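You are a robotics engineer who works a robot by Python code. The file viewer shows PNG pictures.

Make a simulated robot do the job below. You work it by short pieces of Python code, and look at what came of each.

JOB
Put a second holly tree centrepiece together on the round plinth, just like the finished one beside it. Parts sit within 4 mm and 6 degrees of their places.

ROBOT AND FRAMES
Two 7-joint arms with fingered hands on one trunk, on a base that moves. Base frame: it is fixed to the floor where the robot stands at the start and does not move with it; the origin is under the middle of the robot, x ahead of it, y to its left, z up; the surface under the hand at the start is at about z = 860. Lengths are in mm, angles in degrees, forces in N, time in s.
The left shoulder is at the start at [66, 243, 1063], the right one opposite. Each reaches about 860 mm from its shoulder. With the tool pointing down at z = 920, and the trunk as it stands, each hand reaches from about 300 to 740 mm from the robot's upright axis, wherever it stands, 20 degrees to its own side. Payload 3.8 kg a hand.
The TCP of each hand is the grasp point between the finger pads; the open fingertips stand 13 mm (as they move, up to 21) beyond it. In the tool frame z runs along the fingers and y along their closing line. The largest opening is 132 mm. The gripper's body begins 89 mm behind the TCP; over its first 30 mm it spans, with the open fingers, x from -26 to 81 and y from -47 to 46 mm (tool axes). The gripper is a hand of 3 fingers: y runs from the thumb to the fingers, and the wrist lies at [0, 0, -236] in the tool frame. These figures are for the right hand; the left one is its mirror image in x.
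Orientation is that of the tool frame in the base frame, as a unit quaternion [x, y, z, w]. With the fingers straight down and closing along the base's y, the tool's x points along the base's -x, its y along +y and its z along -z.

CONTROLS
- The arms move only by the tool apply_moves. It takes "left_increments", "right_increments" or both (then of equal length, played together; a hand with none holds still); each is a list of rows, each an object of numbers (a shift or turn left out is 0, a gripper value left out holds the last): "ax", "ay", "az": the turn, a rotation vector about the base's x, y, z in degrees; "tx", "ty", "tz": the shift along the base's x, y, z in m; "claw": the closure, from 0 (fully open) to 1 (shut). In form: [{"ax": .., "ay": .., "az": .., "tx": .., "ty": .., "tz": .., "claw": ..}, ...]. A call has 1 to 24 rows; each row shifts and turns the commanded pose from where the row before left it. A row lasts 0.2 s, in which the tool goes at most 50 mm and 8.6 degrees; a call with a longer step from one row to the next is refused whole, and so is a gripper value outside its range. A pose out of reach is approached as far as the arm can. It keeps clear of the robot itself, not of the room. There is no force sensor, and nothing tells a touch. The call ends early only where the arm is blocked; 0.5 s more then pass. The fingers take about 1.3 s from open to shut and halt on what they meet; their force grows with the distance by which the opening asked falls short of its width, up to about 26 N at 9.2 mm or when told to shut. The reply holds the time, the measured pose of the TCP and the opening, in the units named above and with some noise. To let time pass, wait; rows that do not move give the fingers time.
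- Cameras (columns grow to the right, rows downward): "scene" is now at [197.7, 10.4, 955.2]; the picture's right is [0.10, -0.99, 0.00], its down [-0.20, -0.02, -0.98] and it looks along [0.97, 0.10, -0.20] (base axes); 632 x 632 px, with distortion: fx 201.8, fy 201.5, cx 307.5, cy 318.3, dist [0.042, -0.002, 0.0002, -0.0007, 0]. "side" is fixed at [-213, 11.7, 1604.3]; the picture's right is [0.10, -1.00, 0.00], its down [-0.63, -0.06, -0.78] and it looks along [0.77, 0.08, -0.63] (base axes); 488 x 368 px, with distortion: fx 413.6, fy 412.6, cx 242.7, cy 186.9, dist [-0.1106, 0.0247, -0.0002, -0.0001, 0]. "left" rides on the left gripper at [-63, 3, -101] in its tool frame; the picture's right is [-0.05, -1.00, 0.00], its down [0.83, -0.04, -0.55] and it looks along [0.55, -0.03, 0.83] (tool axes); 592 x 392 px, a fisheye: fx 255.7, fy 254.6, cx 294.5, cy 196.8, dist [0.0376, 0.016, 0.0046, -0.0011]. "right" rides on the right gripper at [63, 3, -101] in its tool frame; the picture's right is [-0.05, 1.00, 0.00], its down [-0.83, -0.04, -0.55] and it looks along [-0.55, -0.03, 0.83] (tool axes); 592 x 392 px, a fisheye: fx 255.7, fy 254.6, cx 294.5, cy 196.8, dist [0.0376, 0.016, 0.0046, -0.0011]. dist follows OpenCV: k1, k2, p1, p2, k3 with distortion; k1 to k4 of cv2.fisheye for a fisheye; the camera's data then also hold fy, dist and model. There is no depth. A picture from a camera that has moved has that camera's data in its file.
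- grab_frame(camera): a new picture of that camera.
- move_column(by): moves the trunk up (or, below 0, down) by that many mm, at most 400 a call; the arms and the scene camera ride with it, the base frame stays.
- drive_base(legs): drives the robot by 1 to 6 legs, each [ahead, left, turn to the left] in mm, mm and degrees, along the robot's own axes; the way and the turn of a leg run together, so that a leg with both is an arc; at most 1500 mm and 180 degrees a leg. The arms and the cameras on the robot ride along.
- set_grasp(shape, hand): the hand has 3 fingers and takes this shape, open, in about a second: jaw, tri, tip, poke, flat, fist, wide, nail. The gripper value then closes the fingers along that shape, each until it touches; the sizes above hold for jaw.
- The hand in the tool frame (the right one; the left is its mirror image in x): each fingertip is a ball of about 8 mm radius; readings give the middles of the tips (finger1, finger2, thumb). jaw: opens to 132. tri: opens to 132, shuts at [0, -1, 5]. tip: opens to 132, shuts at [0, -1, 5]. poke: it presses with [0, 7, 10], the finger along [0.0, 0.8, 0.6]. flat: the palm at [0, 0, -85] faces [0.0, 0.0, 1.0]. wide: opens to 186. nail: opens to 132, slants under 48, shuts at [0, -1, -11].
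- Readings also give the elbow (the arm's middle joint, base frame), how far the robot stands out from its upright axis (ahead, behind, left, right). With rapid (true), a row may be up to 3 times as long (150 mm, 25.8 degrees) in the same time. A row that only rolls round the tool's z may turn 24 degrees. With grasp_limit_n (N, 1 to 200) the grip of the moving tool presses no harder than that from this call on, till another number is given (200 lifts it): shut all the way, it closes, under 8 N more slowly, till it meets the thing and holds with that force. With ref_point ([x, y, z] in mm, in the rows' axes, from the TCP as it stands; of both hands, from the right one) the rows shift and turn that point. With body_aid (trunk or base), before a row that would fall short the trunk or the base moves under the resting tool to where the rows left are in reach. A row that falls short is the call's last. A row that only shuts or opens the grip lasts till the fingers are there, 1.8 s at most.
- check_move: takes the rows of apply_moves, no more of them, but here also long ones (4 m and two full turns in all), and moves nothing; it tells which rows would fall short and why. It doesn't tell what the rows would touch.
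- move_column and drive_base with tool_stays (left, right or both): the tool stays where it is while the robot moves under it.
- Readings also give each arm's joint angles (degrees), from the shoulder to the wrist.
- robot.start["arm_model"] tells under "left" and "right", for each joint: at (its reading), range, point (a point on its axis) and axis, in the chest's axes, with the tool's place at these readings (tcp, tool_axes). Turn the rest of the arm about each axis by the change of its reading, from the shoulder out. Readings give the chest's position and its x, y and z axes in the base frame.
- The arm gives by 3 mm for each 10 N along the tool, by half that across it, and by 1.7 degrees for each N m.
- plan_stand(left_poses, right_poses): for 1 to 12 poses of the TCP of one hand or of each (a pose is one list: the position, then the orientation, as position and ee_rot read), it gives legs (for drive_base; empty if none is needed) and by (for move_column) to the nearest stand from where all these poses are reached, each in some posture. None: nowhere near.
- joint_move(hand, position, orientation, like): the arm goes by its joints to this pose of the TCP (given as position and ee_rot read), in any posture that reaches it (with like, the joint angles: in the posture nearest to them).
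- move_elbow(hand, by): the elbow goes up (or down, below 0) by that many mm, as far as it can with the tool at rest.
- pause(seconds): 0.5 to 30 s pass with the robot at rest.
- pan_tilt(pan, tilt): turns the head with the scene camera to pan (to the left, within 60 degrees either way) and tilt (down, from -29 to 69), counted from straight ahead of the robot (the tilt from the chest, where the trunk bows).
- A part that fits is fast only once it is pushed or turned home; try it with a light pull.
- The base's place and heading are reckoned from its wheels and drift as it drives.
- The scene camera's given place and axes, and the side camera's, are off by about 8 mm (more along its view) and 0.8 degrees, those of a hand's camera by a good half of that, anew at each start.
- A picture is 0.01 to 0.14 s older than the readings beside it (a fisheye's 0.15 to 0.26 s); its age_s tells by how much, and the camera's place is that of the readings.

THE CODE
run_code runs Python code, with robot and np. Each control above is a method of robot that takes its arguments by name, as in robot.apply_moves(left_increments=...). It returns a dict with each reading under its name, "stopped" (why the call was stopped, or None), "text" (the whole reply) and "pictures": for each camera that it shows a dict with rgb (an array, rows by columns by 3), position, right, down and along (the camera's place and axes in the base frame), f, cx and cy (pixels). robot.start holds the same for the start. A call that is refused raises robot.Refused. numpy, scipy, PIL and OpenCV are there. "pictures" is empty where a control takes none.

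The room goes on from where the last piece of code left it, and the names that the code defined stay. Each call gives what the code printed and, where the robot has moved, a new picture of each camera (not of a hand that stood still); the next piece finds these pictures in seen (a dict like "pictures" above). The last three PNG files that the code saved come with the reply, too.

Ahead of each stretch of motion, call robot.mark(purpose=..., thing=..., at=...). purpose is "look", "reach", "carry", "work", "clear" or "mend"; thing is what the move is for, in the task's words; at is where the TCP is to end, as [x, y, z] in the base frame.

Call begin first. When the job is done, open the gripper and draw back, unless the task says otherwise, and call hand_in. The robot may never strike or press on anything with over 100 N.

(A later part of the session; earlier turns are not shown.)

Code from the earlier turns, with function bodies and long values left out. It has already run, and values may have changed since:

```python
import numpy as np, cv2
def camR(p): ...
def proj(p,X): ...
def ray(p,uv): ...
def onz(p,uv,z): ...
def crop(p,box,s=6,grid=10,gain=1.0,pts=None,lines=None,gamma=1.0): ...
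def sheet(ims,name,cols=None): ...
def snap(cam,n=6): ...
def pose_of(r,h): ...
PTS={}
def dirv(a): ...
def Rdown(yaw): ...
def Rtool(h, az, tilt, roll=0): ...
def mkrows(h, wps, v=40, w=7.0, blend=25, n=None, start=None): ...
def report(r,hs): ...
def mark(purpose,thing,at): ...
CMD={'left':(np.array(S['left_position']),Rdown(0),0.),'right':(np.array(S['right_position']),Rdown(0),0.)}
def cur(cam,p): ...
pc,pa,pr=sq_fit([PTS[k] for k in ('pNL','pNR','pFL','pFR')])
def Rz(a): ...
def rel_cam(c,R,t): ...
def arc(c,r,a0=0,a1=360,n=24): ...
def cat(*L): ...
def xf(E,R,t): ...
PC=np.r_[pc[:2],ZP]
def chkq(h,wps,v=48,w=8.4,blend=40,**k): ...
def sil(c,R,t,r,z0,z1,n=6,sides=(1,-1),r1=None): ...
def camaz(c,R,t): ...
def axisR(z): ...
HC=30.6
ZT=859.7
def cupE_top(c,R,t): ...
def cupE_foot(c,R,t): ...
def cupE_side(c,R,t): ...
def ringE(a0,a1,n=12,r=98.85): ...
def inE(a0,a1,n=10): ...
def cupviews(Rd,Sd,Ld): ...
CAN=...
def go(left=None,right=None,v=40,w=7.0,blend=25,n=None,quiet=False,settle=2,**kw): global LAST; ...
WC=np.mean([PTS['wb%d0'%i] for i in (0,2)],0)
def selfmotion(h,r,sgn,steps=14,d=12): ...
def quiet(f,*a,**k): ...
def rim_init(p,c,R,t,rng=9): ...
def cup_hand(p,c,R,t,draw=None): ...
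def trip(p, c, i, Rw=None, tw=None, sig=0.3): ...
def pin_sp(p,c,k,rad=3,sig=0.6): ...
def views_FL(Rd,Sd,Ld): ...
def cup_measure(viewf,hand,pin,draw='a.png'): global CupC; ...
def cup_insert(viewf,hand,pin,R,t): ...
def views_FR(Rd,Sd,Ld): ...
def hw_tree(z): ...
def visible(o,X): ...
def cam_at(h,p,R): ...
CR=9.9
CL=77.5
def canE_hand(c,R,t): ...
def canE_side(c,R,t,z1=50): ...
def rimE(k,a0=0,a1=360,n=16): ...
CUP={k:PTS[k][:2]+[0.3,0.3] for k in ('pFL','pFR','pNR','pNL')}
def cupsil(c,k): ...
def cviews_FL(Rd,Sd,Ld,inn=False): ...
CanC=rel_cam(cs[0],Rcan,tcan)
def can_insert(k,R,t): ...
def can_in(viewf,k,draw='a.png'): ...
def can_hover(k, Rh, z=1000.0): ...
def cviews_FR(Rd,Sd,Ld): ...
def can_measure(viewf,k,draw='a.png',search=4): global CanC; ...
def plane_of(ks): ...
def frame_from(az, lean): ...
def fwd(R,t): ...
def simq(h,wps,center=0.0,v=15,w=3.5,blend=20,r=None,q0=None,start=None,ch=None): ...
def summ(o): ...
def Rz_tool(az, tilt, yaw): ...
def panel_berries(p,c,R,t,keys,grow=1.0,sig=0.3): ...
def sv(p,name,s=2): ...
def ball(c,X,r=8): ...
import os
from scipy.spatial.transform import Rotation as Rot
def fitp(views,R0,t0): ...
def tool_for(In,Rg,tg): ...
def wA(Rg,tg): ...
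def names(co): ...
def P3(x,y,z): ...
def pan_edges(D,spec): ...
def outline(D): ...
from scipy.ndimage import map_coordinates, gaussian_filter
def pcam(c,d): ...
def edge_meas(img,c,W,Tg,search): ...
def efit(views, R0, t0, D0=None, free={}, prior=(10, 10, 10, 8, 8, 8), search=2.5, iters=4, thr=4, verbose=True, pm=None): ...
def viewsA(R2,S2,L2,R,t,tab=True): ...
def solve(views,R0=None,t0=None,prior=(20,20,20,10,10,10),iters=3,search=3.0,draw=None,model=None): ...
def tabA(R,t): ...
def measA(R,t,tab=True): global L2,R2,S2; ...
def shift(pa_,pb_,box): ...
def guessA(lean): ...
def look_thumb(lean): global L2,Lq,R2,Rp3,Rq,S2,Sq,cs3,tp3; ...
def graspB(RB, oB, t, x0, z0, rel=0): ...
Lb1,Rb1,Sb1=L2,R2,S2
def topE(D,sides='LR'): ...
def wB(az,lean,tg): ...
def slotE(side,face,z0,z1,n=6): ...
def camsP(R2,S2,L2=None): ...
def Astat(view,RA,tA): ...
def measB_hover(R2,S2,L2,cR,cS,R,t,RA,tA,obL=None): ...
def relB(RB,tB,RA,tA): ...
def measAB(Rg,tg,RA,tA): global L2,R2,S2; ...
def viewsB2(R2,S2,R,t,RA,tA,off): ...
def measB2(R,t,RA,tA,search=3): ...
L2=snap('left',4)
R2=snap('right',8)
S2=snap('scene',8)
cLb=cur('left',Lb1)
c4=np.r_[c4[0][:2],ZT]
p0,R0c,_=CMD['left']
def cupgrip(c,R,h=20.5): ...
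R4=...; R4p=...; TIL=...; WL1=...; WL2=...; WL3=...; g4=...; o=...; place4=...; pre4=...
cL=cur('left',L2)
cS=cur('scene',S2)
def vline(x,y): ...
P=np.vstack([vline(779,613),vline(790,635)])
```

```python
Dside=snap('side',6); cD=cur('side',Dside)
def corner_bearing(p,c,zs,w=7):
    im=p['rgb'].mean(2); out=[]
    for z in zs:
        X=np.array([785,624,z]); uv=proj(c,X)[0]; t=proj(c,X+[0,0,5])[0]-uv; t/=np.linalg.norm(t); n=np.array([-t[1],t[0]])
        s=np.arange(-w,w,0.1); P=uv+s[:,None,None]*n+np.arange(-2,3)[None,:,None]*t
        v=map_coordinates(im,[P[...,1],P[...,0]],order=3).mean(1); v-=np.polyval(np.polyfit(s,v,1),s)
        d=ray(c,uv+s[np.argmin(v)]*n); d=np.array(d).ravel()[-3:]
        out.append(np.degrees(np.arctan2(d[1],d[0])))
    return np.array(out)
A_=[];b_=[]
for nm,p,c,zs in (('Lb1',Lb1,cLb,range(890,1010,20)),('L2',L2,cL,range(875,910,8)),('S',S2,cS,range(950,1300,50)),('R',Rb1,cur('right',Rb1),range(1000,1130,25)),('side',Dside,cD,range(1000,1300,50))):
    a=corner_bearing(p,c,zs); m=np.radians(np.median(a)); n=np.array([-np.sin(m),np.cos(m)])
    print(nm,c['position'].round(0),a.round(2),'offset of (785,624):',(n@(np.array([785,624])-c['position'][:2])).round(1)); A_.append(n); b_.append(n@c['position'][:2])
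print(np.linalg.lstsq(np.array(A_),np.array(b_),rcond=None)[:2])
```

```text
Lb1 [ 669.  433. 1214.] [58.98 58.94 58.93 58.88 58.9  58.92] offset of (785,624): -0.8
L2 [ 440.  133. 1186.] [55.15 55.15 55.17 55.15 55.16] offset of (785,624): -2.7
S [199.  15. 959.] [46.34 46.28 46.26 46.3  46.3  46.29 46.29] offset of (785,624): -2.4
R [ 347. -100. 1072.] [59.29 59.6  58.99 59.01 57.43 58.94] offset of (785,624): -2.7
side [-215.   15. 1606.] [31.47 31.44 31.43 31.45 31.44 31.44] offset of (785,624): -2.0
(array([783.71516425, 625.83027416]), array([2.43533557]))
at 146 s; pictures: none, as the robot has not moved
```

```python
def hand_spheres(h,claw):
    hh=8+66*(1-claw); L=[]
    for x in (-12,12):
        J=np.array([[x,hh,5],[x,27+.85*(hh-8),-8],[x,42+.5*(hh-8),-37],[x,33,-95]])
        for i,(r0,r1) in enumerate(((8.5,11),(11,12),(12,12))):
            for s in np.linspace(0,1,4): L.append(np.r_[J[i]*(1-s)+J[i+1]*s,r0*(1-s)+r1*s])
    J=np.array([[0,-hh-1,5],[0,-23-.85*(hh-8),-14],[0,-41-.5*(hh-8),-38],[0,-33,-95]])
    for i,(r0,r1) in enumerate(((9,12),(12,13),(13,13))):
        for s in np.linspace(0,1,4): L.append(np.r_[J[i]*(1-s)+J[i+1]*s,r0*(1-s)+r1*s])
    for y in (-20,0,20):
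        for z in (-112,-135): L.append([0,y,z,28])
    L+=[[0,0,-170,36],[0,0,-205,40],[0,0,-236,46]]
    for y in (-13,3,19):
        for (x,z) in ((76,-92),(60,-103),(46,-112),(84,-108),(70,-118)): L.append([x,y,z,6])
    L=np.array(L,float)
    if h=='left': L[:,0]*=-1
    return L
_zs=np.arange(-16.5,147,2.); _hw=np.interp(_zs,[-16.5,32.6,32.7,79.4,79.5,146.7],[66.2,32.2,53.1,20.9,39.2,7])
_pl=np.array([[x,z] for z,w in zip(_zs,_hw) for x in np.linspace(-w,w,int(w)+2)])
def treepts(c,az):
    a=_pl[_pl[:,1]<128]; u=dirv(az) if 0 else np.array([np.cos(np.radians(az)),np.sin(np.radians(az)),0]); v=np.array([-u[1],u[0],0])
    return np.vstack([np.r_[c,920.1]+np.outer(_pl[:,0],u)+np.outer(_pl[:,1],[0,0,1]),np.r_[c,920.1]+np.outer(a[:,0],v)+np.outer(a[:,1],[0,0,1]),np.c_[np.full(4,c[0]),np.full(4,c[1]),np.linspace(1067,1074,4)]])
from scipy.spatial import cKDTree
def col(xy,z0,z1): return np.c_[np.full(20,xy[0]),np.full(20,xy[1]),np.linspace(z0,z1,20)]
OBS={'tree':(cKDTree(treepts(PC[:2],pa)),3),'cFL':(cKDTree(col(CUP['pFL'],900,988)),10),'cFR':(cKDTree(col(CUP['pFR'],900,988)),10),'cupNR':(cKDTree(col(CUP['pNR'],895,910)),14.5),
 'star':(cKDTree(np.array([[627,405+a,903+b] for a in (-22,0,22) for b in (-22,0,22)])),8),
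 'wFL':(cKDTree(col(CAN['FL'],880,950)),10),'wNR':(cKDTree(col(CAN['NR'],880,950)),10),'rNL':(cKDTree(col(CAN['NL'],880,950)),10),'rNM':(cKDTree(col(CAN['NM'],880,950)),10),
 'done':(cKDTree(np.vstack([col((574,-169),900,1135)]+[col(np.array([574,-169])+75*np.array([np.cos(a),np.sin(a)]),900,996) for a in np.radians(np.arange(0,360,15))])),28)}
def clear(h,W,extra=None,skip=(),claw0=None,start=None):
    rows,cm=mkrows(h,W,6,1.5,25,None,start); out={}
    for p,R,c in cm:
        Sx=hand_spheres(h,min(c,0.93))
        if extra is not None: Sx=np.vstack([Sx,extra])
        X=Sx[:,:3]@R.T+p; d={k:(t.query(X)[0]-r-Sx[:,3]).min() for k,(t,r) in OBS.items() if k not in skip}
        d['lwall']=((np.array([784,626])-X[:,:2])@[0.095,0.995]-Sx[:,3]).min(); d['bwall']=((np.array([784,626])-X[:,:2])@[0.995,-0.095]-Sx[:,3]).min(); d['table']=(X[:,2]-ZT-Sx[:,3]).min()
        for k,v in d.items():
            if k not in out or v<out[k][0]: out[k]=(v,p)
    return {k:(round(v[0],1),v[1].round(0).tolist()) for k,v in out.items() if v[0]<40}
TIL=26
R4=Rtool('left',52,TIL); g4=cupgrip(c4,R4); pre4=g4-R4[:,2]*50
WL1=[(p0-R0c[:,2]*36,R0c,0.75),(np.array([540,270,1075.]),Rtool('left',25,30),0.62),(pre4,R4,0.62)]
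WL2=[(g4,R4,None)]
print(clear('left',WL1+WL2)); print(summ(simq('left',WL1+WL2)))
cupS=np.array([np.r_[R4.T@(c4+[0,0,z]-g4),14] for z in (12,20)])
for azp in (-52,-46):
    R4p=Rtool('left',azp,TIL); place4=cupgrip(np.r_[CUP['pNL'],WC[2]],R4p)
    WL3=[(g4+[-6,-12,50],R4,0.8),(np.array([640,430,990.]),Rtool('left',48,TIL),None),(np.array([500,275,985.]),Rtool('left',10,TIL),None),(place4+[0,10,48],Rtool('left',azp+8,TIL),None),(place4+[0,0,20],R4p,None),(place4,R4p,None),(place4,R4p,0.68)]
    o=simq('left',WL1+WL2+WL3); print('  ',azp,summ(o),o[-1][3].round(0))
    print(clear('left',WL3,cupS,start=(g4,R4,0.8)))
```

```text
{'tree': (np.float64(2.5), [455.0, 165.0, 1091.0]), 'lwall': (np.float64(11.9), [693.0, 579.0, 885.0]), 'bwall': (np.float64(37.1), [693.0, 579.0, 885.0]), 'table': (np.float64(6.7), [693.0, 579.0, 885.0])}
end [110.  70. -91.  41. -93.  68. -39.] maxerr 0 j2max 88 minmargin 8 elbow y max 489 z min 1114
   -52 end [121. 101. -88. 140. -83.  55. -76.] maxerr 0 j2max 103 minmargin 4 elbow y max 528 z min 1119 [ 195.  527. 1172.]
{'tree': (np.float64(15.1), [416.0, 194.0, 917.0]), 'star': (np.float64(29.8), [634.0, 424.0, 989.0]), 'lwall': (np.float64(15.6), [693.0, 579.0, 887.0]), 'table': (np.float64(0.0), [693.0, 579.0, 887.0])}
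   -46 end [122. 100. -88. 141. -87.  56. -66.] maxerr 0 j2max 102 minmargin 3 elbow y max 527 z min 1118 [ 197.  526. 1173.]
{'tree': (np.float64(17.4), [416.0, 194.0, 917.0]), 'star': (np.float64(29.8), [634.0, 424.0, 989.0]), 'lwall': (np.float64(15.6), [693.0, 579.0, 887.0]), 'table': (np.float64(0.0), [693.0, 579.0, 887.0])}
at 146 s; pictures: none, as the robot has not moved
```

```python
WL1=[(p0-R0c[:,2]*26+[0,0,24],R0c,0.75),(np.array([540,270,1085.]),Rtool('left',25,30),0.64),(pre4,R4,0.62)]
print(clear('left',WL1)); print(summ(simq('left',WL1)))
RC=Rdown(40); gN=np.r_[CAN['NM'],935]-1.6*RC[:,1]
WR1=[(gN+[0,0,52],RC,0.7)]
print(clear('right',WR1+[(gN,RC,None)]))
n=max(len(mkrows('left',WL1,42,6,25)[0]),8)
rl,cml=mkrows('left',WL1,42,6,25,n); rr,cmr=mkrows('right',WR1,40,6,25,n)
Z0=[{'tx':0.0}]*2
mark('clear','tree panel with the slot from the bottom',WL1[0][0])
r=robot.apply_moves(left_increments=rl[:2],right_increments=rr[:2]); print(r['stopped'])
mark('reach','candle cup',g4)
r=robot.apply_moves(left_increments=rl[2:]+Z0,right_increments=rr[2:]+Z0); LAST=r; CMD['left']=cml[-1]; CMD['right']=cmr[-1]; report(r,['left','right'])
L2=snap('left',6); R2=snap('right',6); S2=snap('scene',6)
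cL=cur('left',L2); cR=cur('right',R2); cS=cur('scene',S2)
crop(L2,(200,80,400,280),s=5,grid=0,gain=1.6,pts=proj(cL,xf(cupE_top(cL,np.eye(3),c4),np.eye(3),c4)[0])).save('a1.png')
tN=np.r_[CAN['NM'],951.2-85]
crop(R2,(200,20,400,280),s=4,grid=0,gain=1.3,pts=proj(cR,np.vstack([xf(arc([0,0,CL],CR),np.eye(3),tN)[0],tN+[0,0,85]]))).save('a2.png')
```

```text
{'tree': (np.float64(4.5), [454.0, 133.0, 1069.0]), 'lwall': (np.float64(30.4), [679.0, 562.0, 930.0])}
end [116.  75. -92.  51. -95.  73. -34.] maxerr 0 j2max 87 minmargin 8 elbow y max 488 z min 1142
{'wFL': (np.float64(23.5), [348.0, -145.0, 997.0]), 'wNR': (np.float64(16.9), [324.0, -218.0, 935.0]), 'rNL': (np.float64(6.9), [324.0, -218.0, 935.0]), 'rNM': (np.float64(10.3), [324.0, -218.0, 947.0])}
None
t 151.1 stopped None
left [678.8 563.  930.8] err [-0.5  0.9  1.2] [-0.12 -0.08  0.36] w 47.0 tips [[-11.9, 33.0, 5.7], [12.0, 33.5, 6.3], [-0.9, -33.0, 5.3]] q [115.2, 75.0, -90.8, 51.2, -95.4, 73.3, -33.5] elbow [316.3, 453.9, 1142.5]
right [ 324.5 -218.   986.9] err [ 0.4 -0.5 -0.1] [ 0.15 -0.07  0.5 ] w 39.2 tips [[12.6, 28.3, 5.4], [-11.8, 28.1, 4.6], [0.2, -29.2, 4.6]] q [114.0, 89.7, -53.7, 138.5, 120.0, -97.2, -50.7] elbow [245.8, -501.3, 1174.2]
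chest [40.4, 0.3, 1074.7] [0.8933, 0.0, -0.4494] base [-1.1, -0.1, -0.2] out [729.0, 280.0, 609.0, 565.0]
at 151 s; pictures: scene, right, left, side, a1.png, a2.png
```

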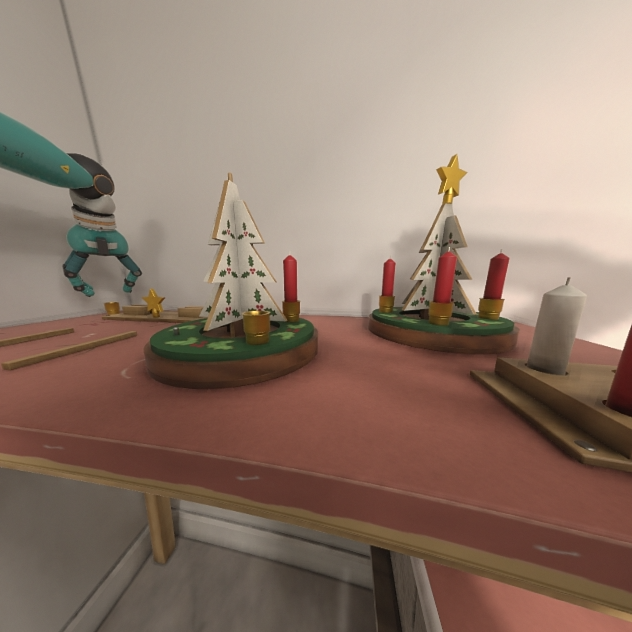

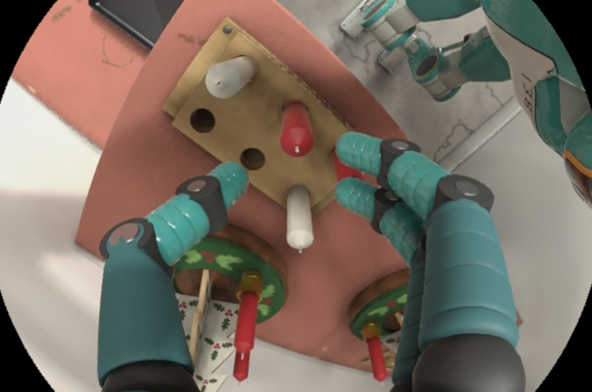

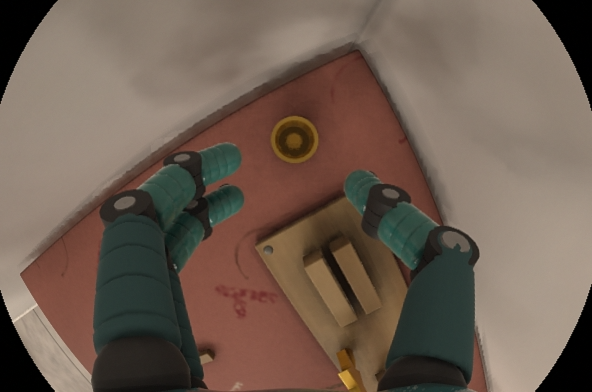

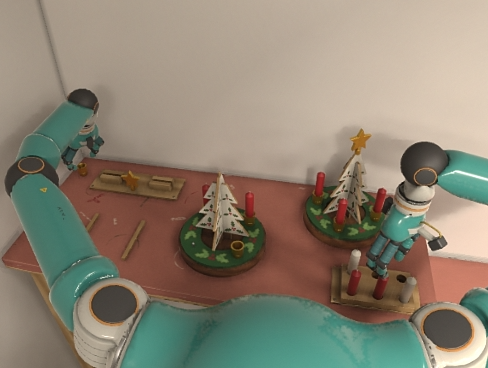

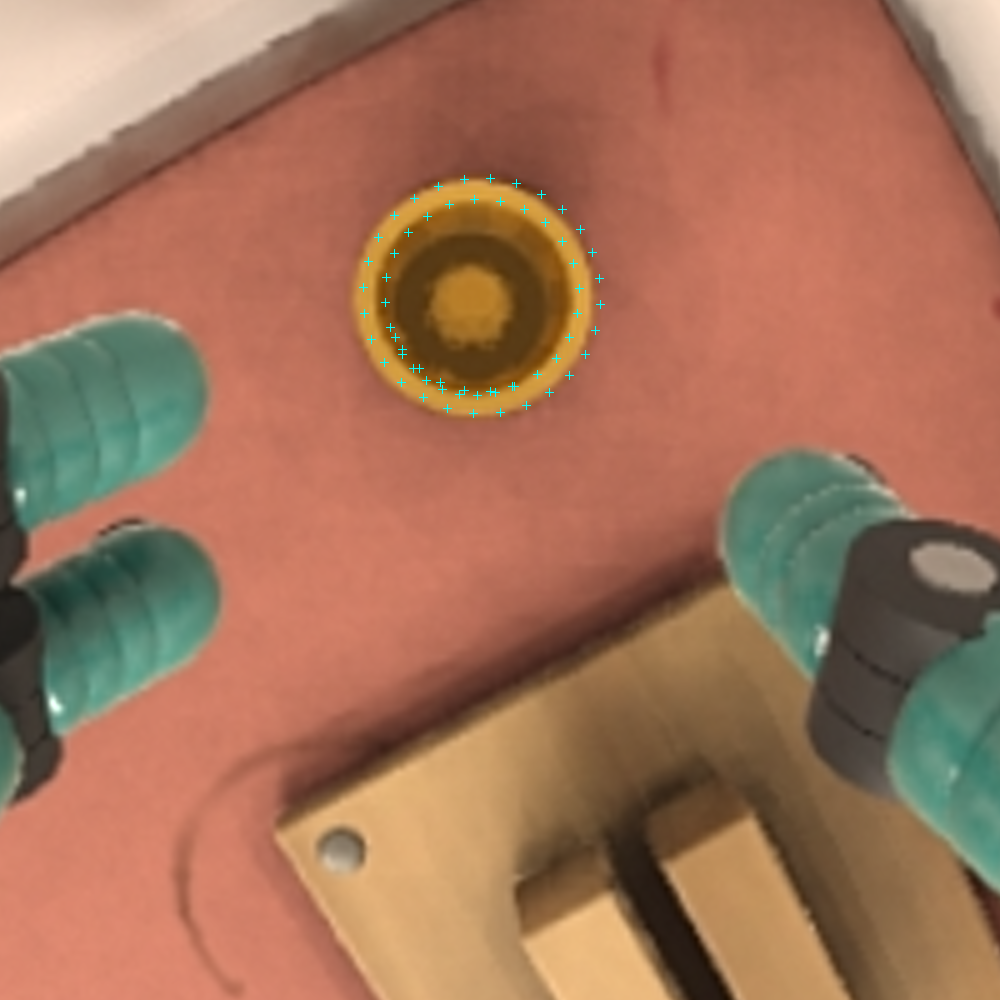

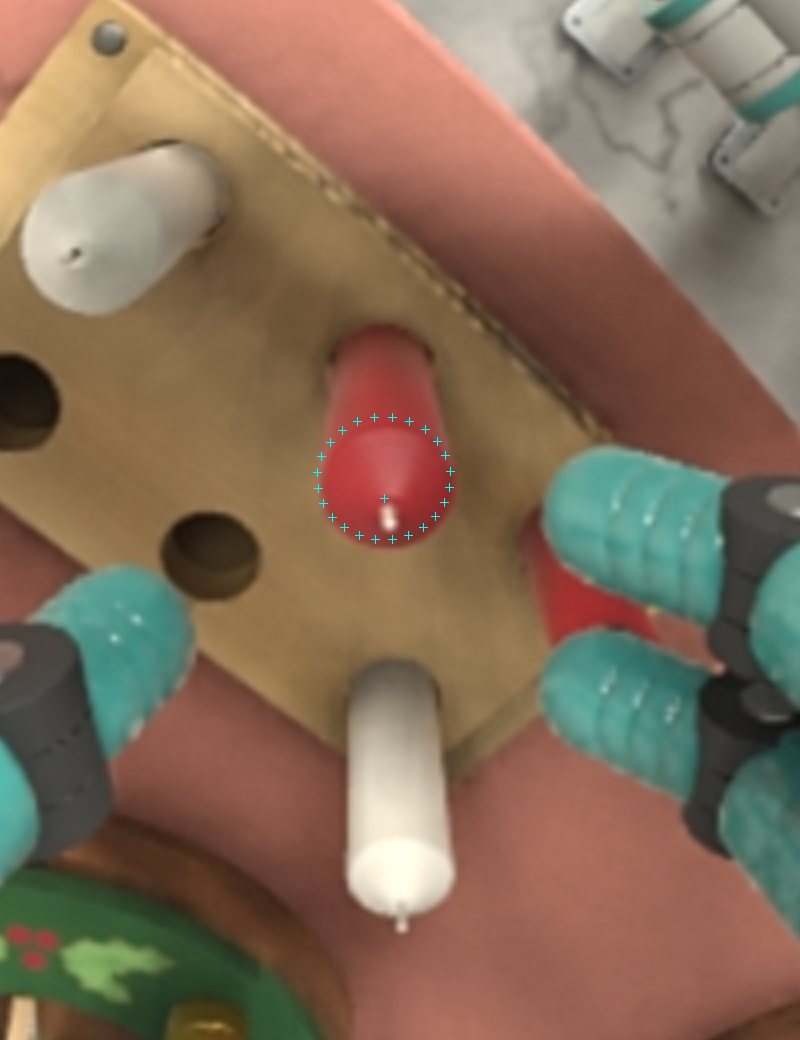

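```python
Rc4,t4,_=solve([dict(p=L2,c=cL,oe=lambda c,R,t:cat(arc([0,0,HC],14.55,0,360,28),arc([0,0,HC],11.87,0,360,24)),sig=(0.001,0.001))],np.eye(3),c4,prior=(5,5,0.01,0.01,0.01,0.01),search=3,iters=4); print(t4-c4)
Rn,tn,_=solve([dict(p=R2,c=cR,oe=lambda c,R,t:cat(arc([0,0,CL],CR,camaz(c,R,t)+70,camaz(c,R,t)+290,14),sil(c,R,t,CR,40,72,6)),sig=(0.001,0.001))],np.eye(3),tN+[0.8,0.8,0],prior=(5,5,0.01,1,1,0.01),search=3,iters=4); print(tn+Rn[:,2]*64-tN,Rn[:,2])
c4=t4.copy(); g4=cupgrip(c4,R4,18.6)-R4[:,1]*1.0
gN=np.r_[(tn+Rn[:,2]*64)[:2],935]-1.6*RC[:,1]
mark('reach','candle cup',g4)
r=go(left=[(g4+[0.4,-0.6,0],R4,0.66)],right=[(gN,RC,0.72)],v=15)
L2=snap('left',4); R2=snap('right',4)
sheet([crop(L2,(200,100,400,280),s=4,grid=0,gain=1.6),crop(R2,(200,100,400,280),s=4,grid=0,gain=1.3)],'b.png',2)
```

```text
rms 0.39 sd [0.05 0.05 0.01 0.01 0.01 0.01] {}
[-1.03769881  0.46061689 -0.00016366]
rms 0.73 sd [0.81 0.79 0.01 0.62 0.64 0.01] {}
[ 0.62520324  1.12866085 63.99112703] [0.01394768 0.00935939 0.99985892]
t 152.8 stopped None
left [692.  578.8 882.2] err [-1.   0.1 -0.6] [ 0.03 -0.14  0.37] w 45.0 tips [[-12.2, 30.2, 5.3], [12.2, 31.0, 6.5], [-0.9, -33.0, 5.3]] q [109.4, 70.0, -89.9, 41.6, -93.6, 67.8, -37.9] elbow [333.4, 444.5, 1113.7]
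right [ 325.3 -216.3  936. ] err [0.5 0.1 1. ] [ 0.15 -0.07  0.5 ] w 37.8 tips [[12.4, 26.2, 4.9], [-11.3, 27.7, 4.5], [-0.1, -28.0, 3.7]] q [106.8, 89.3, -56.6, 142.9, 111.2, -91.5, -49.7] elbow [253.3, -506.9, 1151.9]
chest [40.5, 0.3, 1074.7] [0.8933, 0.0, -0.4495] base [-1.1, -0.1, -0.2] out [742.0, 280.0, 625.0, 569.0]
at 153 s; pictures: scene, right, left, side, b.png
```

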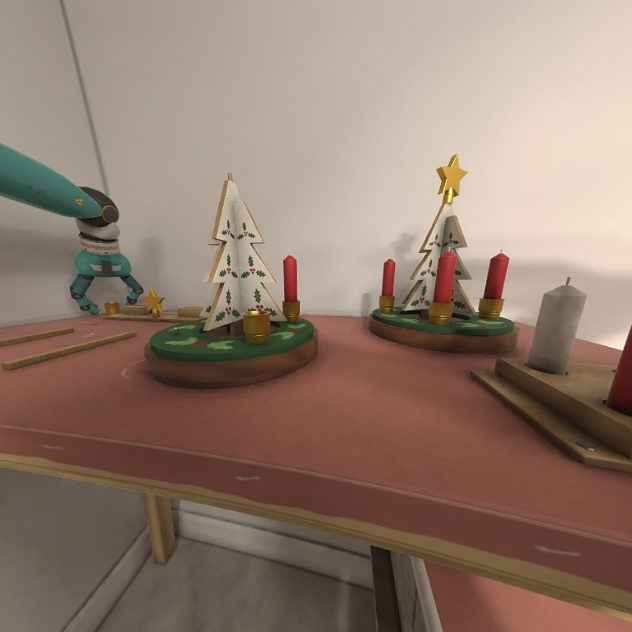

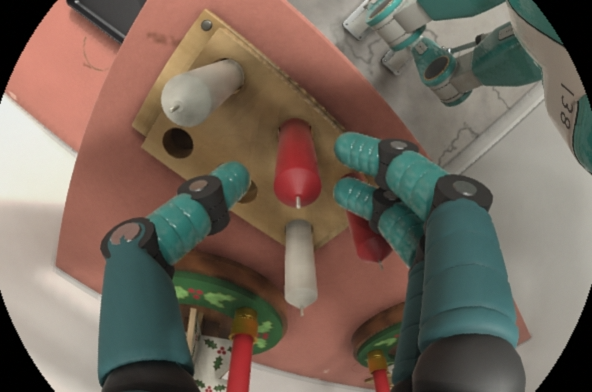

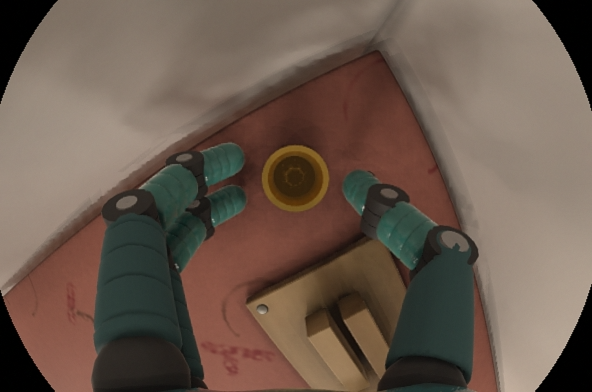

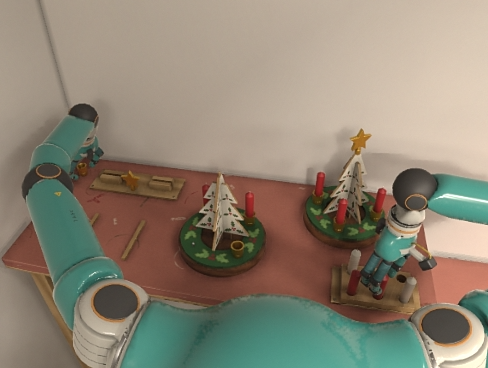

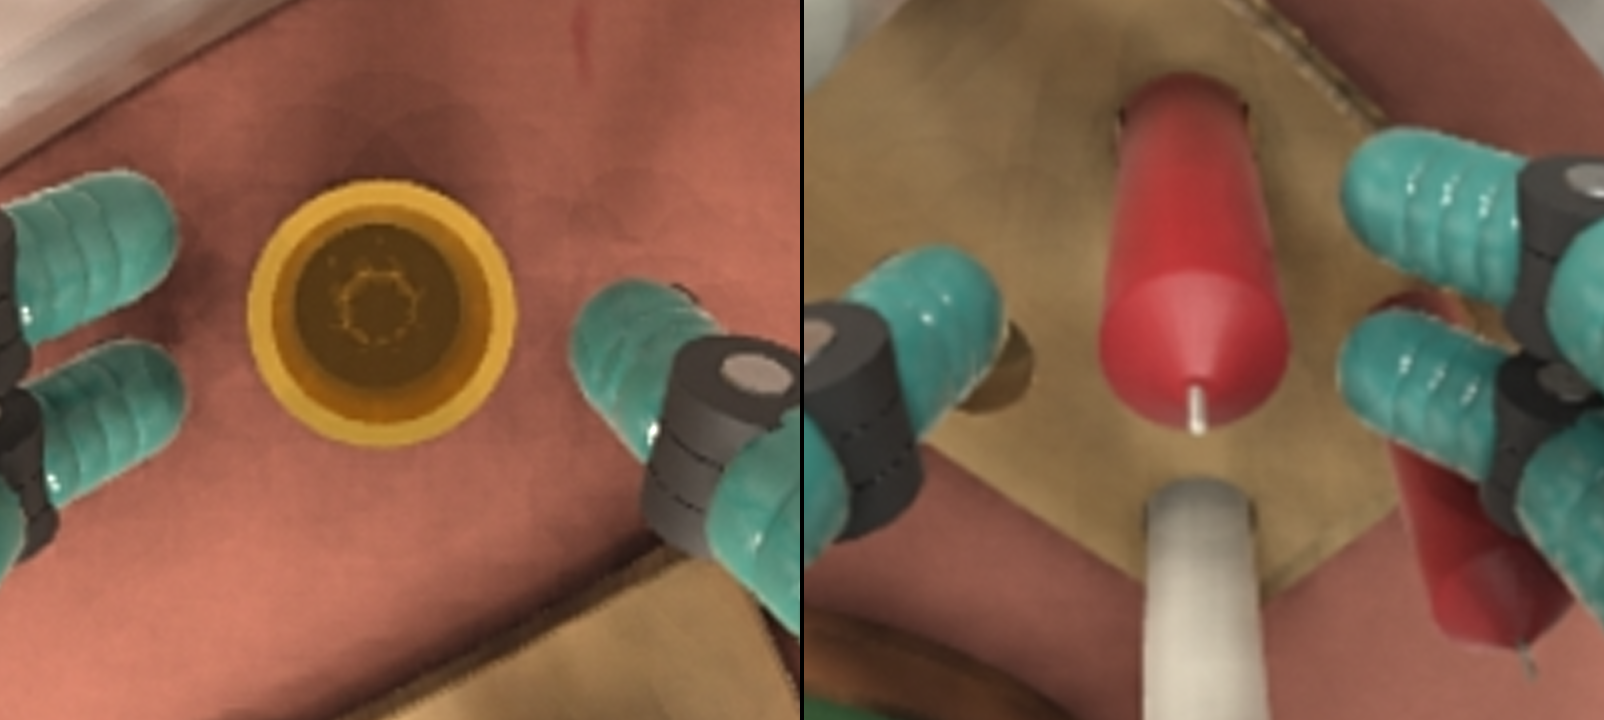

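```python
r=robot.apply_moves(left_increments=[{'claw':1.0}],right_increments=[{'claw':1.0}],grasp_limit_n=13); LAST=r
for h in ('left','right'): CMD[h]=(CMD[h][0],CMD[h][1],1.0)
report(r,['left','right'])
Lc=snap('left',4); Rc_=snap('right',4)
pl,Rl,_=CMD['left']; pr,Rr,_=CMD['right']
mark('carry','candle cup',cupgrip(np.r_[CUP['pNL'],WC[2]],Rtool('left',-50,TIL),18.6))
r=go(left=[(pl+[-1,-2,14],Rl,None),(pl+[-8,-16,55],Rl,None)],right=[(pr+[0,0,104],Rr,None)],v=22,blend=10)
L2=snap('left',6); R2=snap('right',6); S2=snap('scene',6)
sheet([crop(Lc,(220,110,380,250),s=5,grid=0,gain=1.8),crop(L2,(220,110,380,250),s=5,grid=0,gain=1.8),crop(Rc_,(220,70,380,230),s=5,grid=0,gain=1.3),crop(R2,(220,70,380,230),s=5,grid=0,gain=1.3)],'b.png',2)
```

```text
t 154.3 stopped None
left [692.  578.7 882.6] err [-1.   0.  -0.2] [ 0.03 -0.14  0.37] w 15.9 tips [[-12.1, 20.6, 6.4], [11.4, 15.5, 4.7], [0.1, -17.1, 5.5]] q [109.4, 70.0, -90.0, 41.7, -93.6, 67.8, -37.9] elbow [333.4, 444.5, 1113.7]
right [ 325.5 -216.5  936.2] err [ 0.7 -0.1  1.2] [ 0.15 -0.07  0.5 ] w 10.3 tips [[12.0, 15.7, 6.0], [-12.2, 12.0, 5.2], [0.2, -15.2, 4.0]] q [106.8, 89.3, -56.6, 142.8, 111.2, -91.5, -49.7] elbow [253.3, -506.9, 1151.9]
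chest [40.6, 0.2, 1074.7] [0.8932, 0.0, -0.4496] base [-1.1, -0.1, -0.2] out [736.0, 280.0, 619.0, 569.0]
t 156.3 stopped None
left [684.7 561.9 938.8] err [-0.3 -0.8  1. ] [ 0.03 -0.14  0.37] w 14.9 tips [[-12.1, 20.6, 6.4], [11.8, 13.8, 5.2], [0.1, -17.1, 5.5]] q [115.2, 73.2, -89.8, 47.7, -95.5, 74.1, -35.4] elbow [322.6, 450.4, 1142.3]
right [ 325.3 -215.4 1041. ] err [0.5 1.  2. ] [ 0.15 -0.07  0.5 ] w 9.4 tips [[12.0, 15.7, 6.0], [-12.8, 12.3, 5.2], [0.1, -14.5, 4.6]] q [119.2, 87.3, -49.8, 132.5, 126.4, -104.1, -49.9] elbow [253.9, -495.1, 1187.2]
chest [40.9, -0.5, 1076.6] [0.8946, 0.0, -0.4469] base [-1.1, -0.1, -0.2] out [729.0, 280.0, 603.0, 559.0]
at 156 s; pictures: scene, right, left, side, b.png
```

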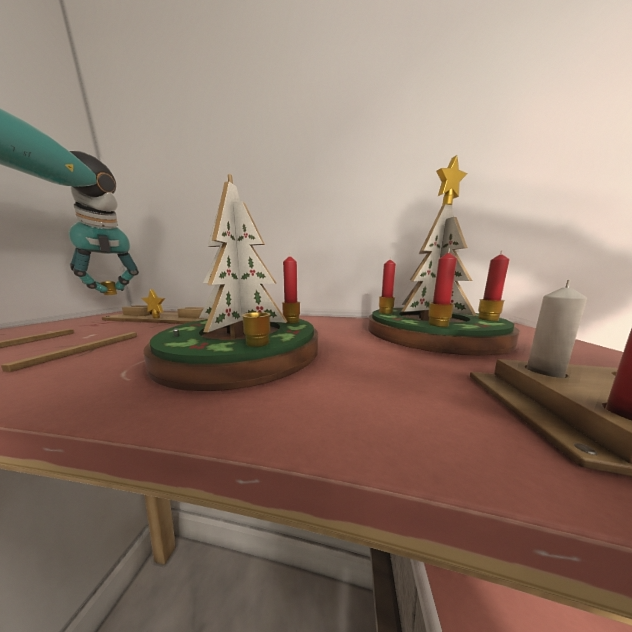

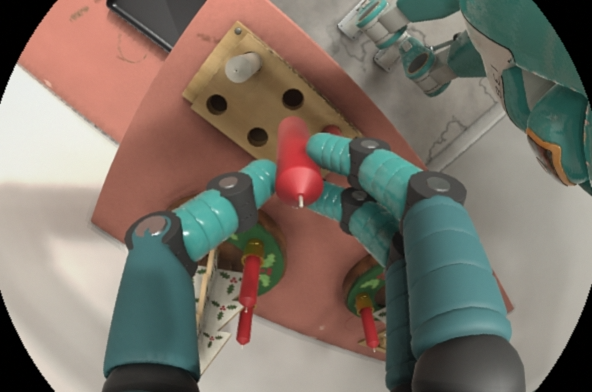

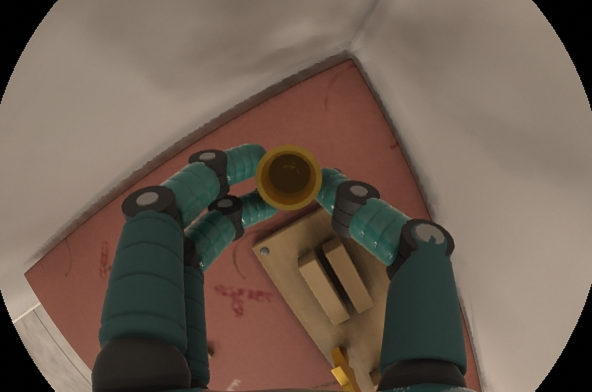

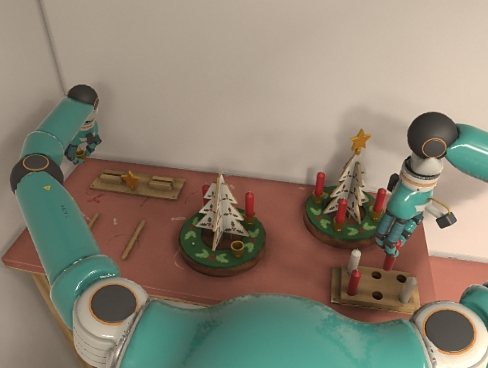

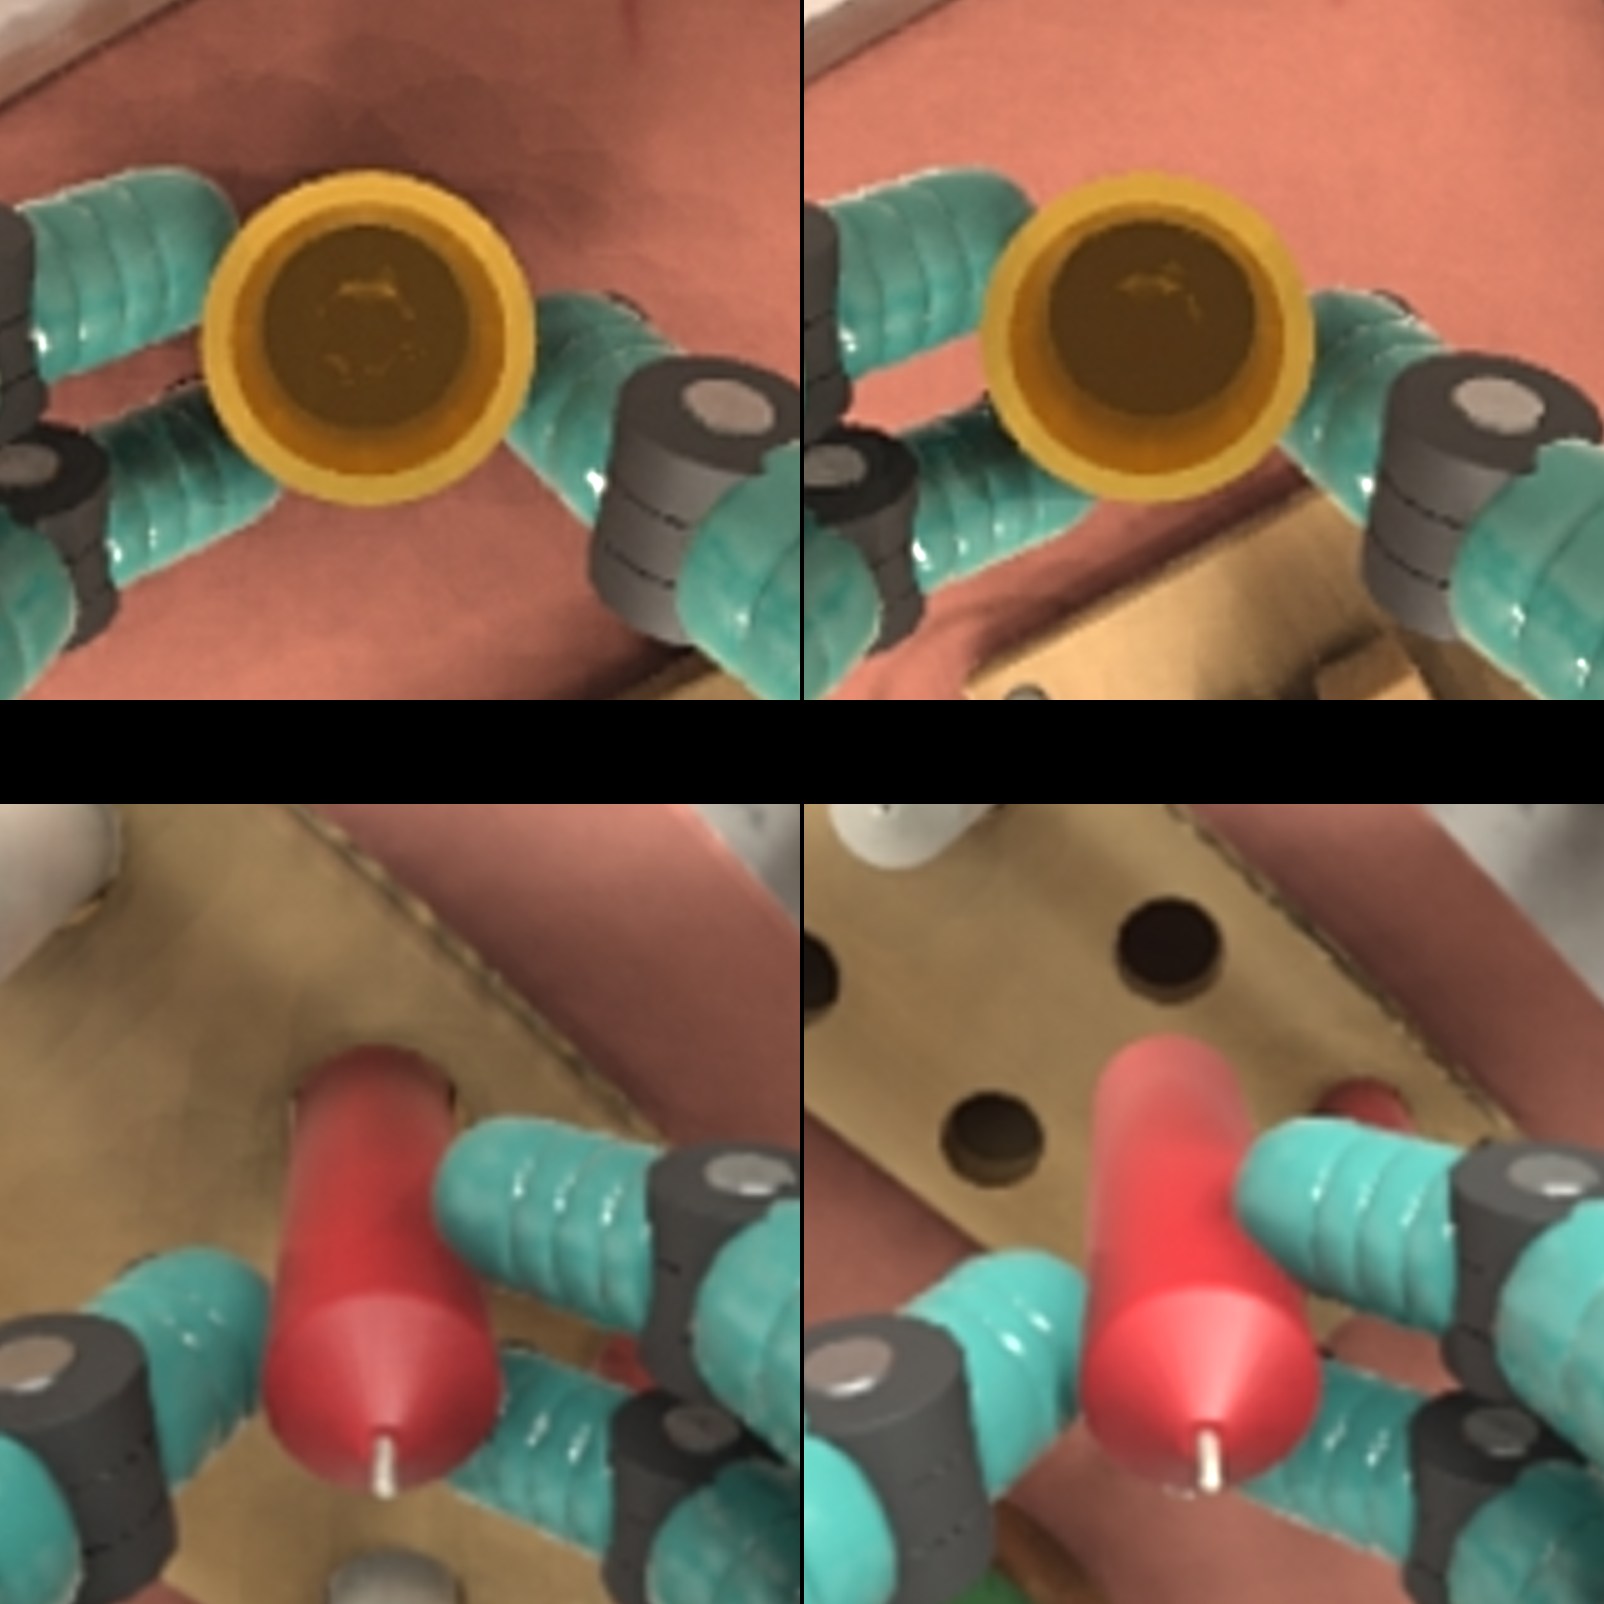

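```python
def cupE_in(D,c,R,t): return cat(arc([0,0,HC],14.55,0,360,28),arc([0,0,HC],11.87,0,360,24),arc([0,0,D['fz']],D['fr'],0,360,24))
cLc=cur('left',Lc); cL=cur('left',L2); cR=cur('right',R2); cS=cur('scene',S2)
Rk,tk,DC,_=efit([dict(p=Lc,c=cLc,oe=cupE_in,sig=(0.001,0.001),box=(240,120,350,230),gain=1.8)],np.eye(3),c4,dict(fz=13.,fr=10.3),free={'fr':0.5},prior=(5,5,3,6,6,0.01),search=3,iters=5); print(tk-c4,Rk[:,2])
Rq_,tq_=rel_cam(cLc,Rk,tk)
Rk,tk,_,_=efit([dict(p=L2,c=cL,oe=cupE_in,sig=(0.001,0.001),box=(240,120,350,230),gain=1.8)],camR(cL)@Rq_,cL['position']+camR(cL)@tq_,DC,prior=(5,5,3,8,8,0.01),search=4,iters=6); print(tk,Rk[:,2])
CupC=rel_cam(cL,Rk,tk)
pm_,Rm_=pose_of(LAST,'left'); InC=(Rm_.T@axisR(Rk[:,2]),Rm_.T@(tk-pm_)); print(InC[0][:,2],InC[1])
os.rename('a1.png','a3.png')
Rn,tn,_=solve([dict(p=R2,c=cR,oe=canE_hand,sig=(0.001,0.001),box=(250,100,350,220))],camR(cR)@CanC[0],cR['position']+camR(cR)@CanC[1],prior=(3,3,1,4,4,0.01),search=5,iters=5,draw='x')
CanC=rel_cam(cR,Rn,tn); pm_,Rm_=pose_of(LAST,'right'); InN=(Rm_.T@axisR(Rn[:,2]),Rm_.T@(tn-pm_)); print(Rn[:,2],tn,InN[0][:,2],InN[1])
```

```text
rms 0.98 sd [0.1  0.11 0.33 0.3  0.24 0.01] {'fr': (np.float64(10.27), np.float64(0.05))}
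[4.34296206 0.41756097 2.58832763] [-0.17441149  0.00203497  0.98467075]
rms 0.68 sd [0.11 0.11 0.19 0.24 0.24 0.01] {}
[687.8748659  568.53128781 915.01992092] [-0.07120737 -0.03659677  0.99678994]
[-0.37362408  0.0325302  -0.92700962] [ 4.00745375  1.57033723 24.51571471]
rms 0.57 sd [0.13 0.11 0.45 0.16 0.16 0.01] {}
[-0.04284933  0.00807492  0.99904891] [ 323.92050441 -216.59651515  972.45003394] [ 0.02477489  0.03514966 -0.99907493] [ 2.00215729 -0.09528173 68.5449837 ]
at 156 s; pictures: a3.png, a1.png
```

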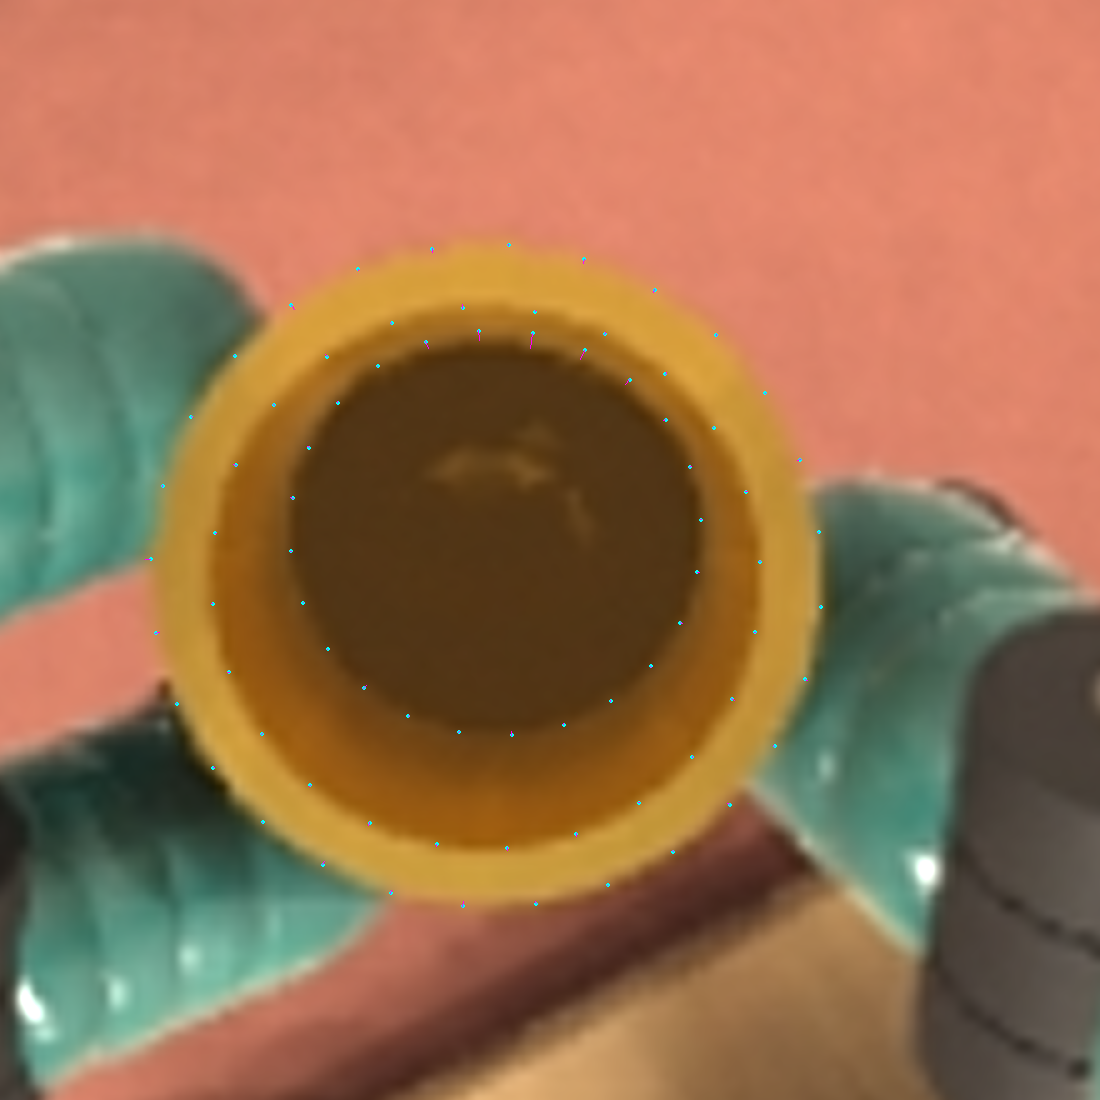

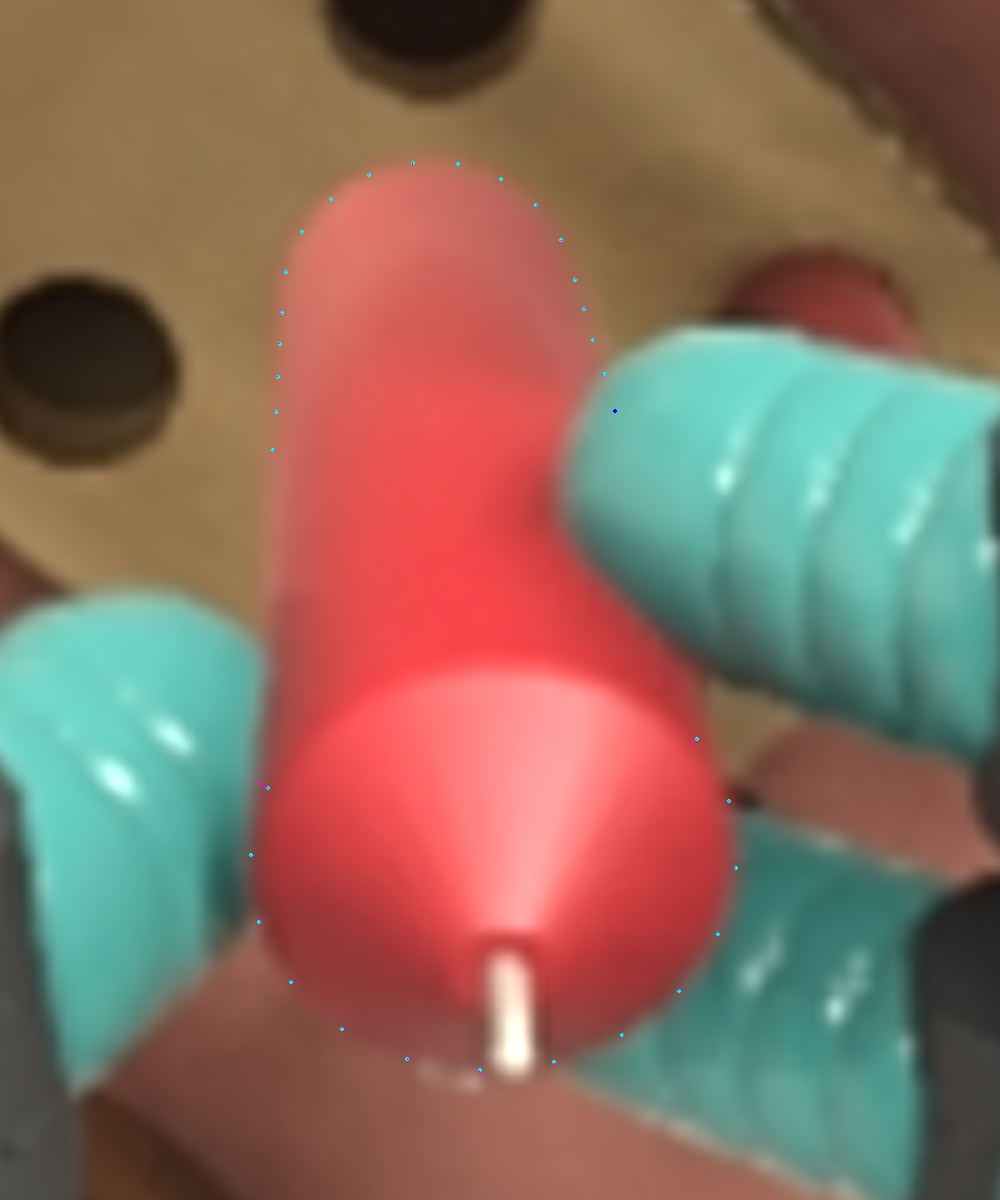

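```python
def upright_tool(In,Rnom,foot):
    # tool pose near Rnom that stands the held round part upright with its foot at 'foot'
    a=Rnom@In[0][:,2]; v=np.cross(a,[0,0,1.]); Q=Rot.from_rotvec(v/np.linalg.norm(v)*np.arcsin(np.linalg.norm(v))).as_matrix()
    R=Q@Rnom; return np.array(foot,float)-R@In[1],R
hovC,R4p=upright_tool(InC,Rtool('left',-50,TIL),np.r_[PTS['pNL'][:2],906]); print(hovC,R4p[:,2])
hovN,RNp=upright_tool(InN,RC,np.r_[CUP['pNR'],WC[2]+HC+9]); print(hovN,RNp[:,2])
pl,Rl,_=CMD['left']; pr,Rr,_=CMD['right']
WL=[(np.array([640,430,990.]),Rtool('left',46,24),None),(np.array([500,275,985.]),Rtool('left',8,23),None),(hovC+[0,10,32],Rz(8)@R4p,None),(hovC,R4p,None)]
WR=[(hovN+[-25,-75,38],RNp,None),(hovN+[0,0,14],RNp,None),(hovN,RNp,None)]
cupS=np.array([np.r_[InC[1]+InC[0][:,2]*z,14] for z in (12,20)]); canS=np.array([np.r_[InN[1]+InN[0][:,2]*z,10] for z in (9,25,40,55,70)])
print(clear('left',WL,cupS),summ(simq('left',WL+[(hovC-[0,0,17],R4p,None)])))
print(clear('right',WR,canS,skip=('rNM',)),summ(simq('right',WR+[(hovN-[0,0,29],RNp,None)])))
def pair(pl,Rl,cl,pr,Rr,cr):
    A=hand_spheres('left',cl); B=hand_spheres('right',cr); XA=A[:,:3]@Rl.T+pl; XB=B[:,:3]@Rr.T+pr
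    return (np.linalg.norm(XA[:,None]-XB[None],axis=2)-A[:,3,None]-B[None,:,3]).min()
print('hands',pair(hovC,R4p,0.7,hovN,RNp,0.7),pair(hovC,R4p,0.7,hovN-[0,0,29],RNp,0.7),pair(hovC+[0,10,32],R4p,0.7,hovN,RNp,0.7))
print(chkq('left',WL),chkq('right',WR))
```

```text
[411.67897294 195.1310917  930.17250121] [ 0.26309381 -0.26727291 -0.92700962]
[403.97232973  89.02555061 999.56639555] [-0.04157243  0.01100121 -0.99907493]
{'tree': (np.float64(19.3), [412.0, 195.0, 930.0]), 'star': (np.float64(30.7), [628.0, 416.0, 989.0]), 'lwall': (np.float64(34.3), [684.0, 561.0, 939.0])} end [119.  98. -85. 140. -86.  61. -70.] maxerr 0 j2max 100 minmargin 4 elbow y max 521 z min 1144
{'tree': (np.float64(20.1), [404.0, 89.0, 1000.0]), 'cupNR': (np.float64(5.6), [404.0, 89.0, 1000.0]), 'wFL': (np.float64(36.0), [340.0, -152.0, 1039.0]), 'rNL': (np.float64(10.0), [337.0, -164.0, 1039.0])} end [128.  29. -70.  92. 106. -96. -37.] maxerr 0 j2max 86 minmargin 11 elbow y max -208 z min 1167
hands 25.834063946310096 25.7023725787925 33.17913437880719
(17, 'every row is in reach') (9, 'every row is in reach')
at 156 s; pictures: scene, side
```

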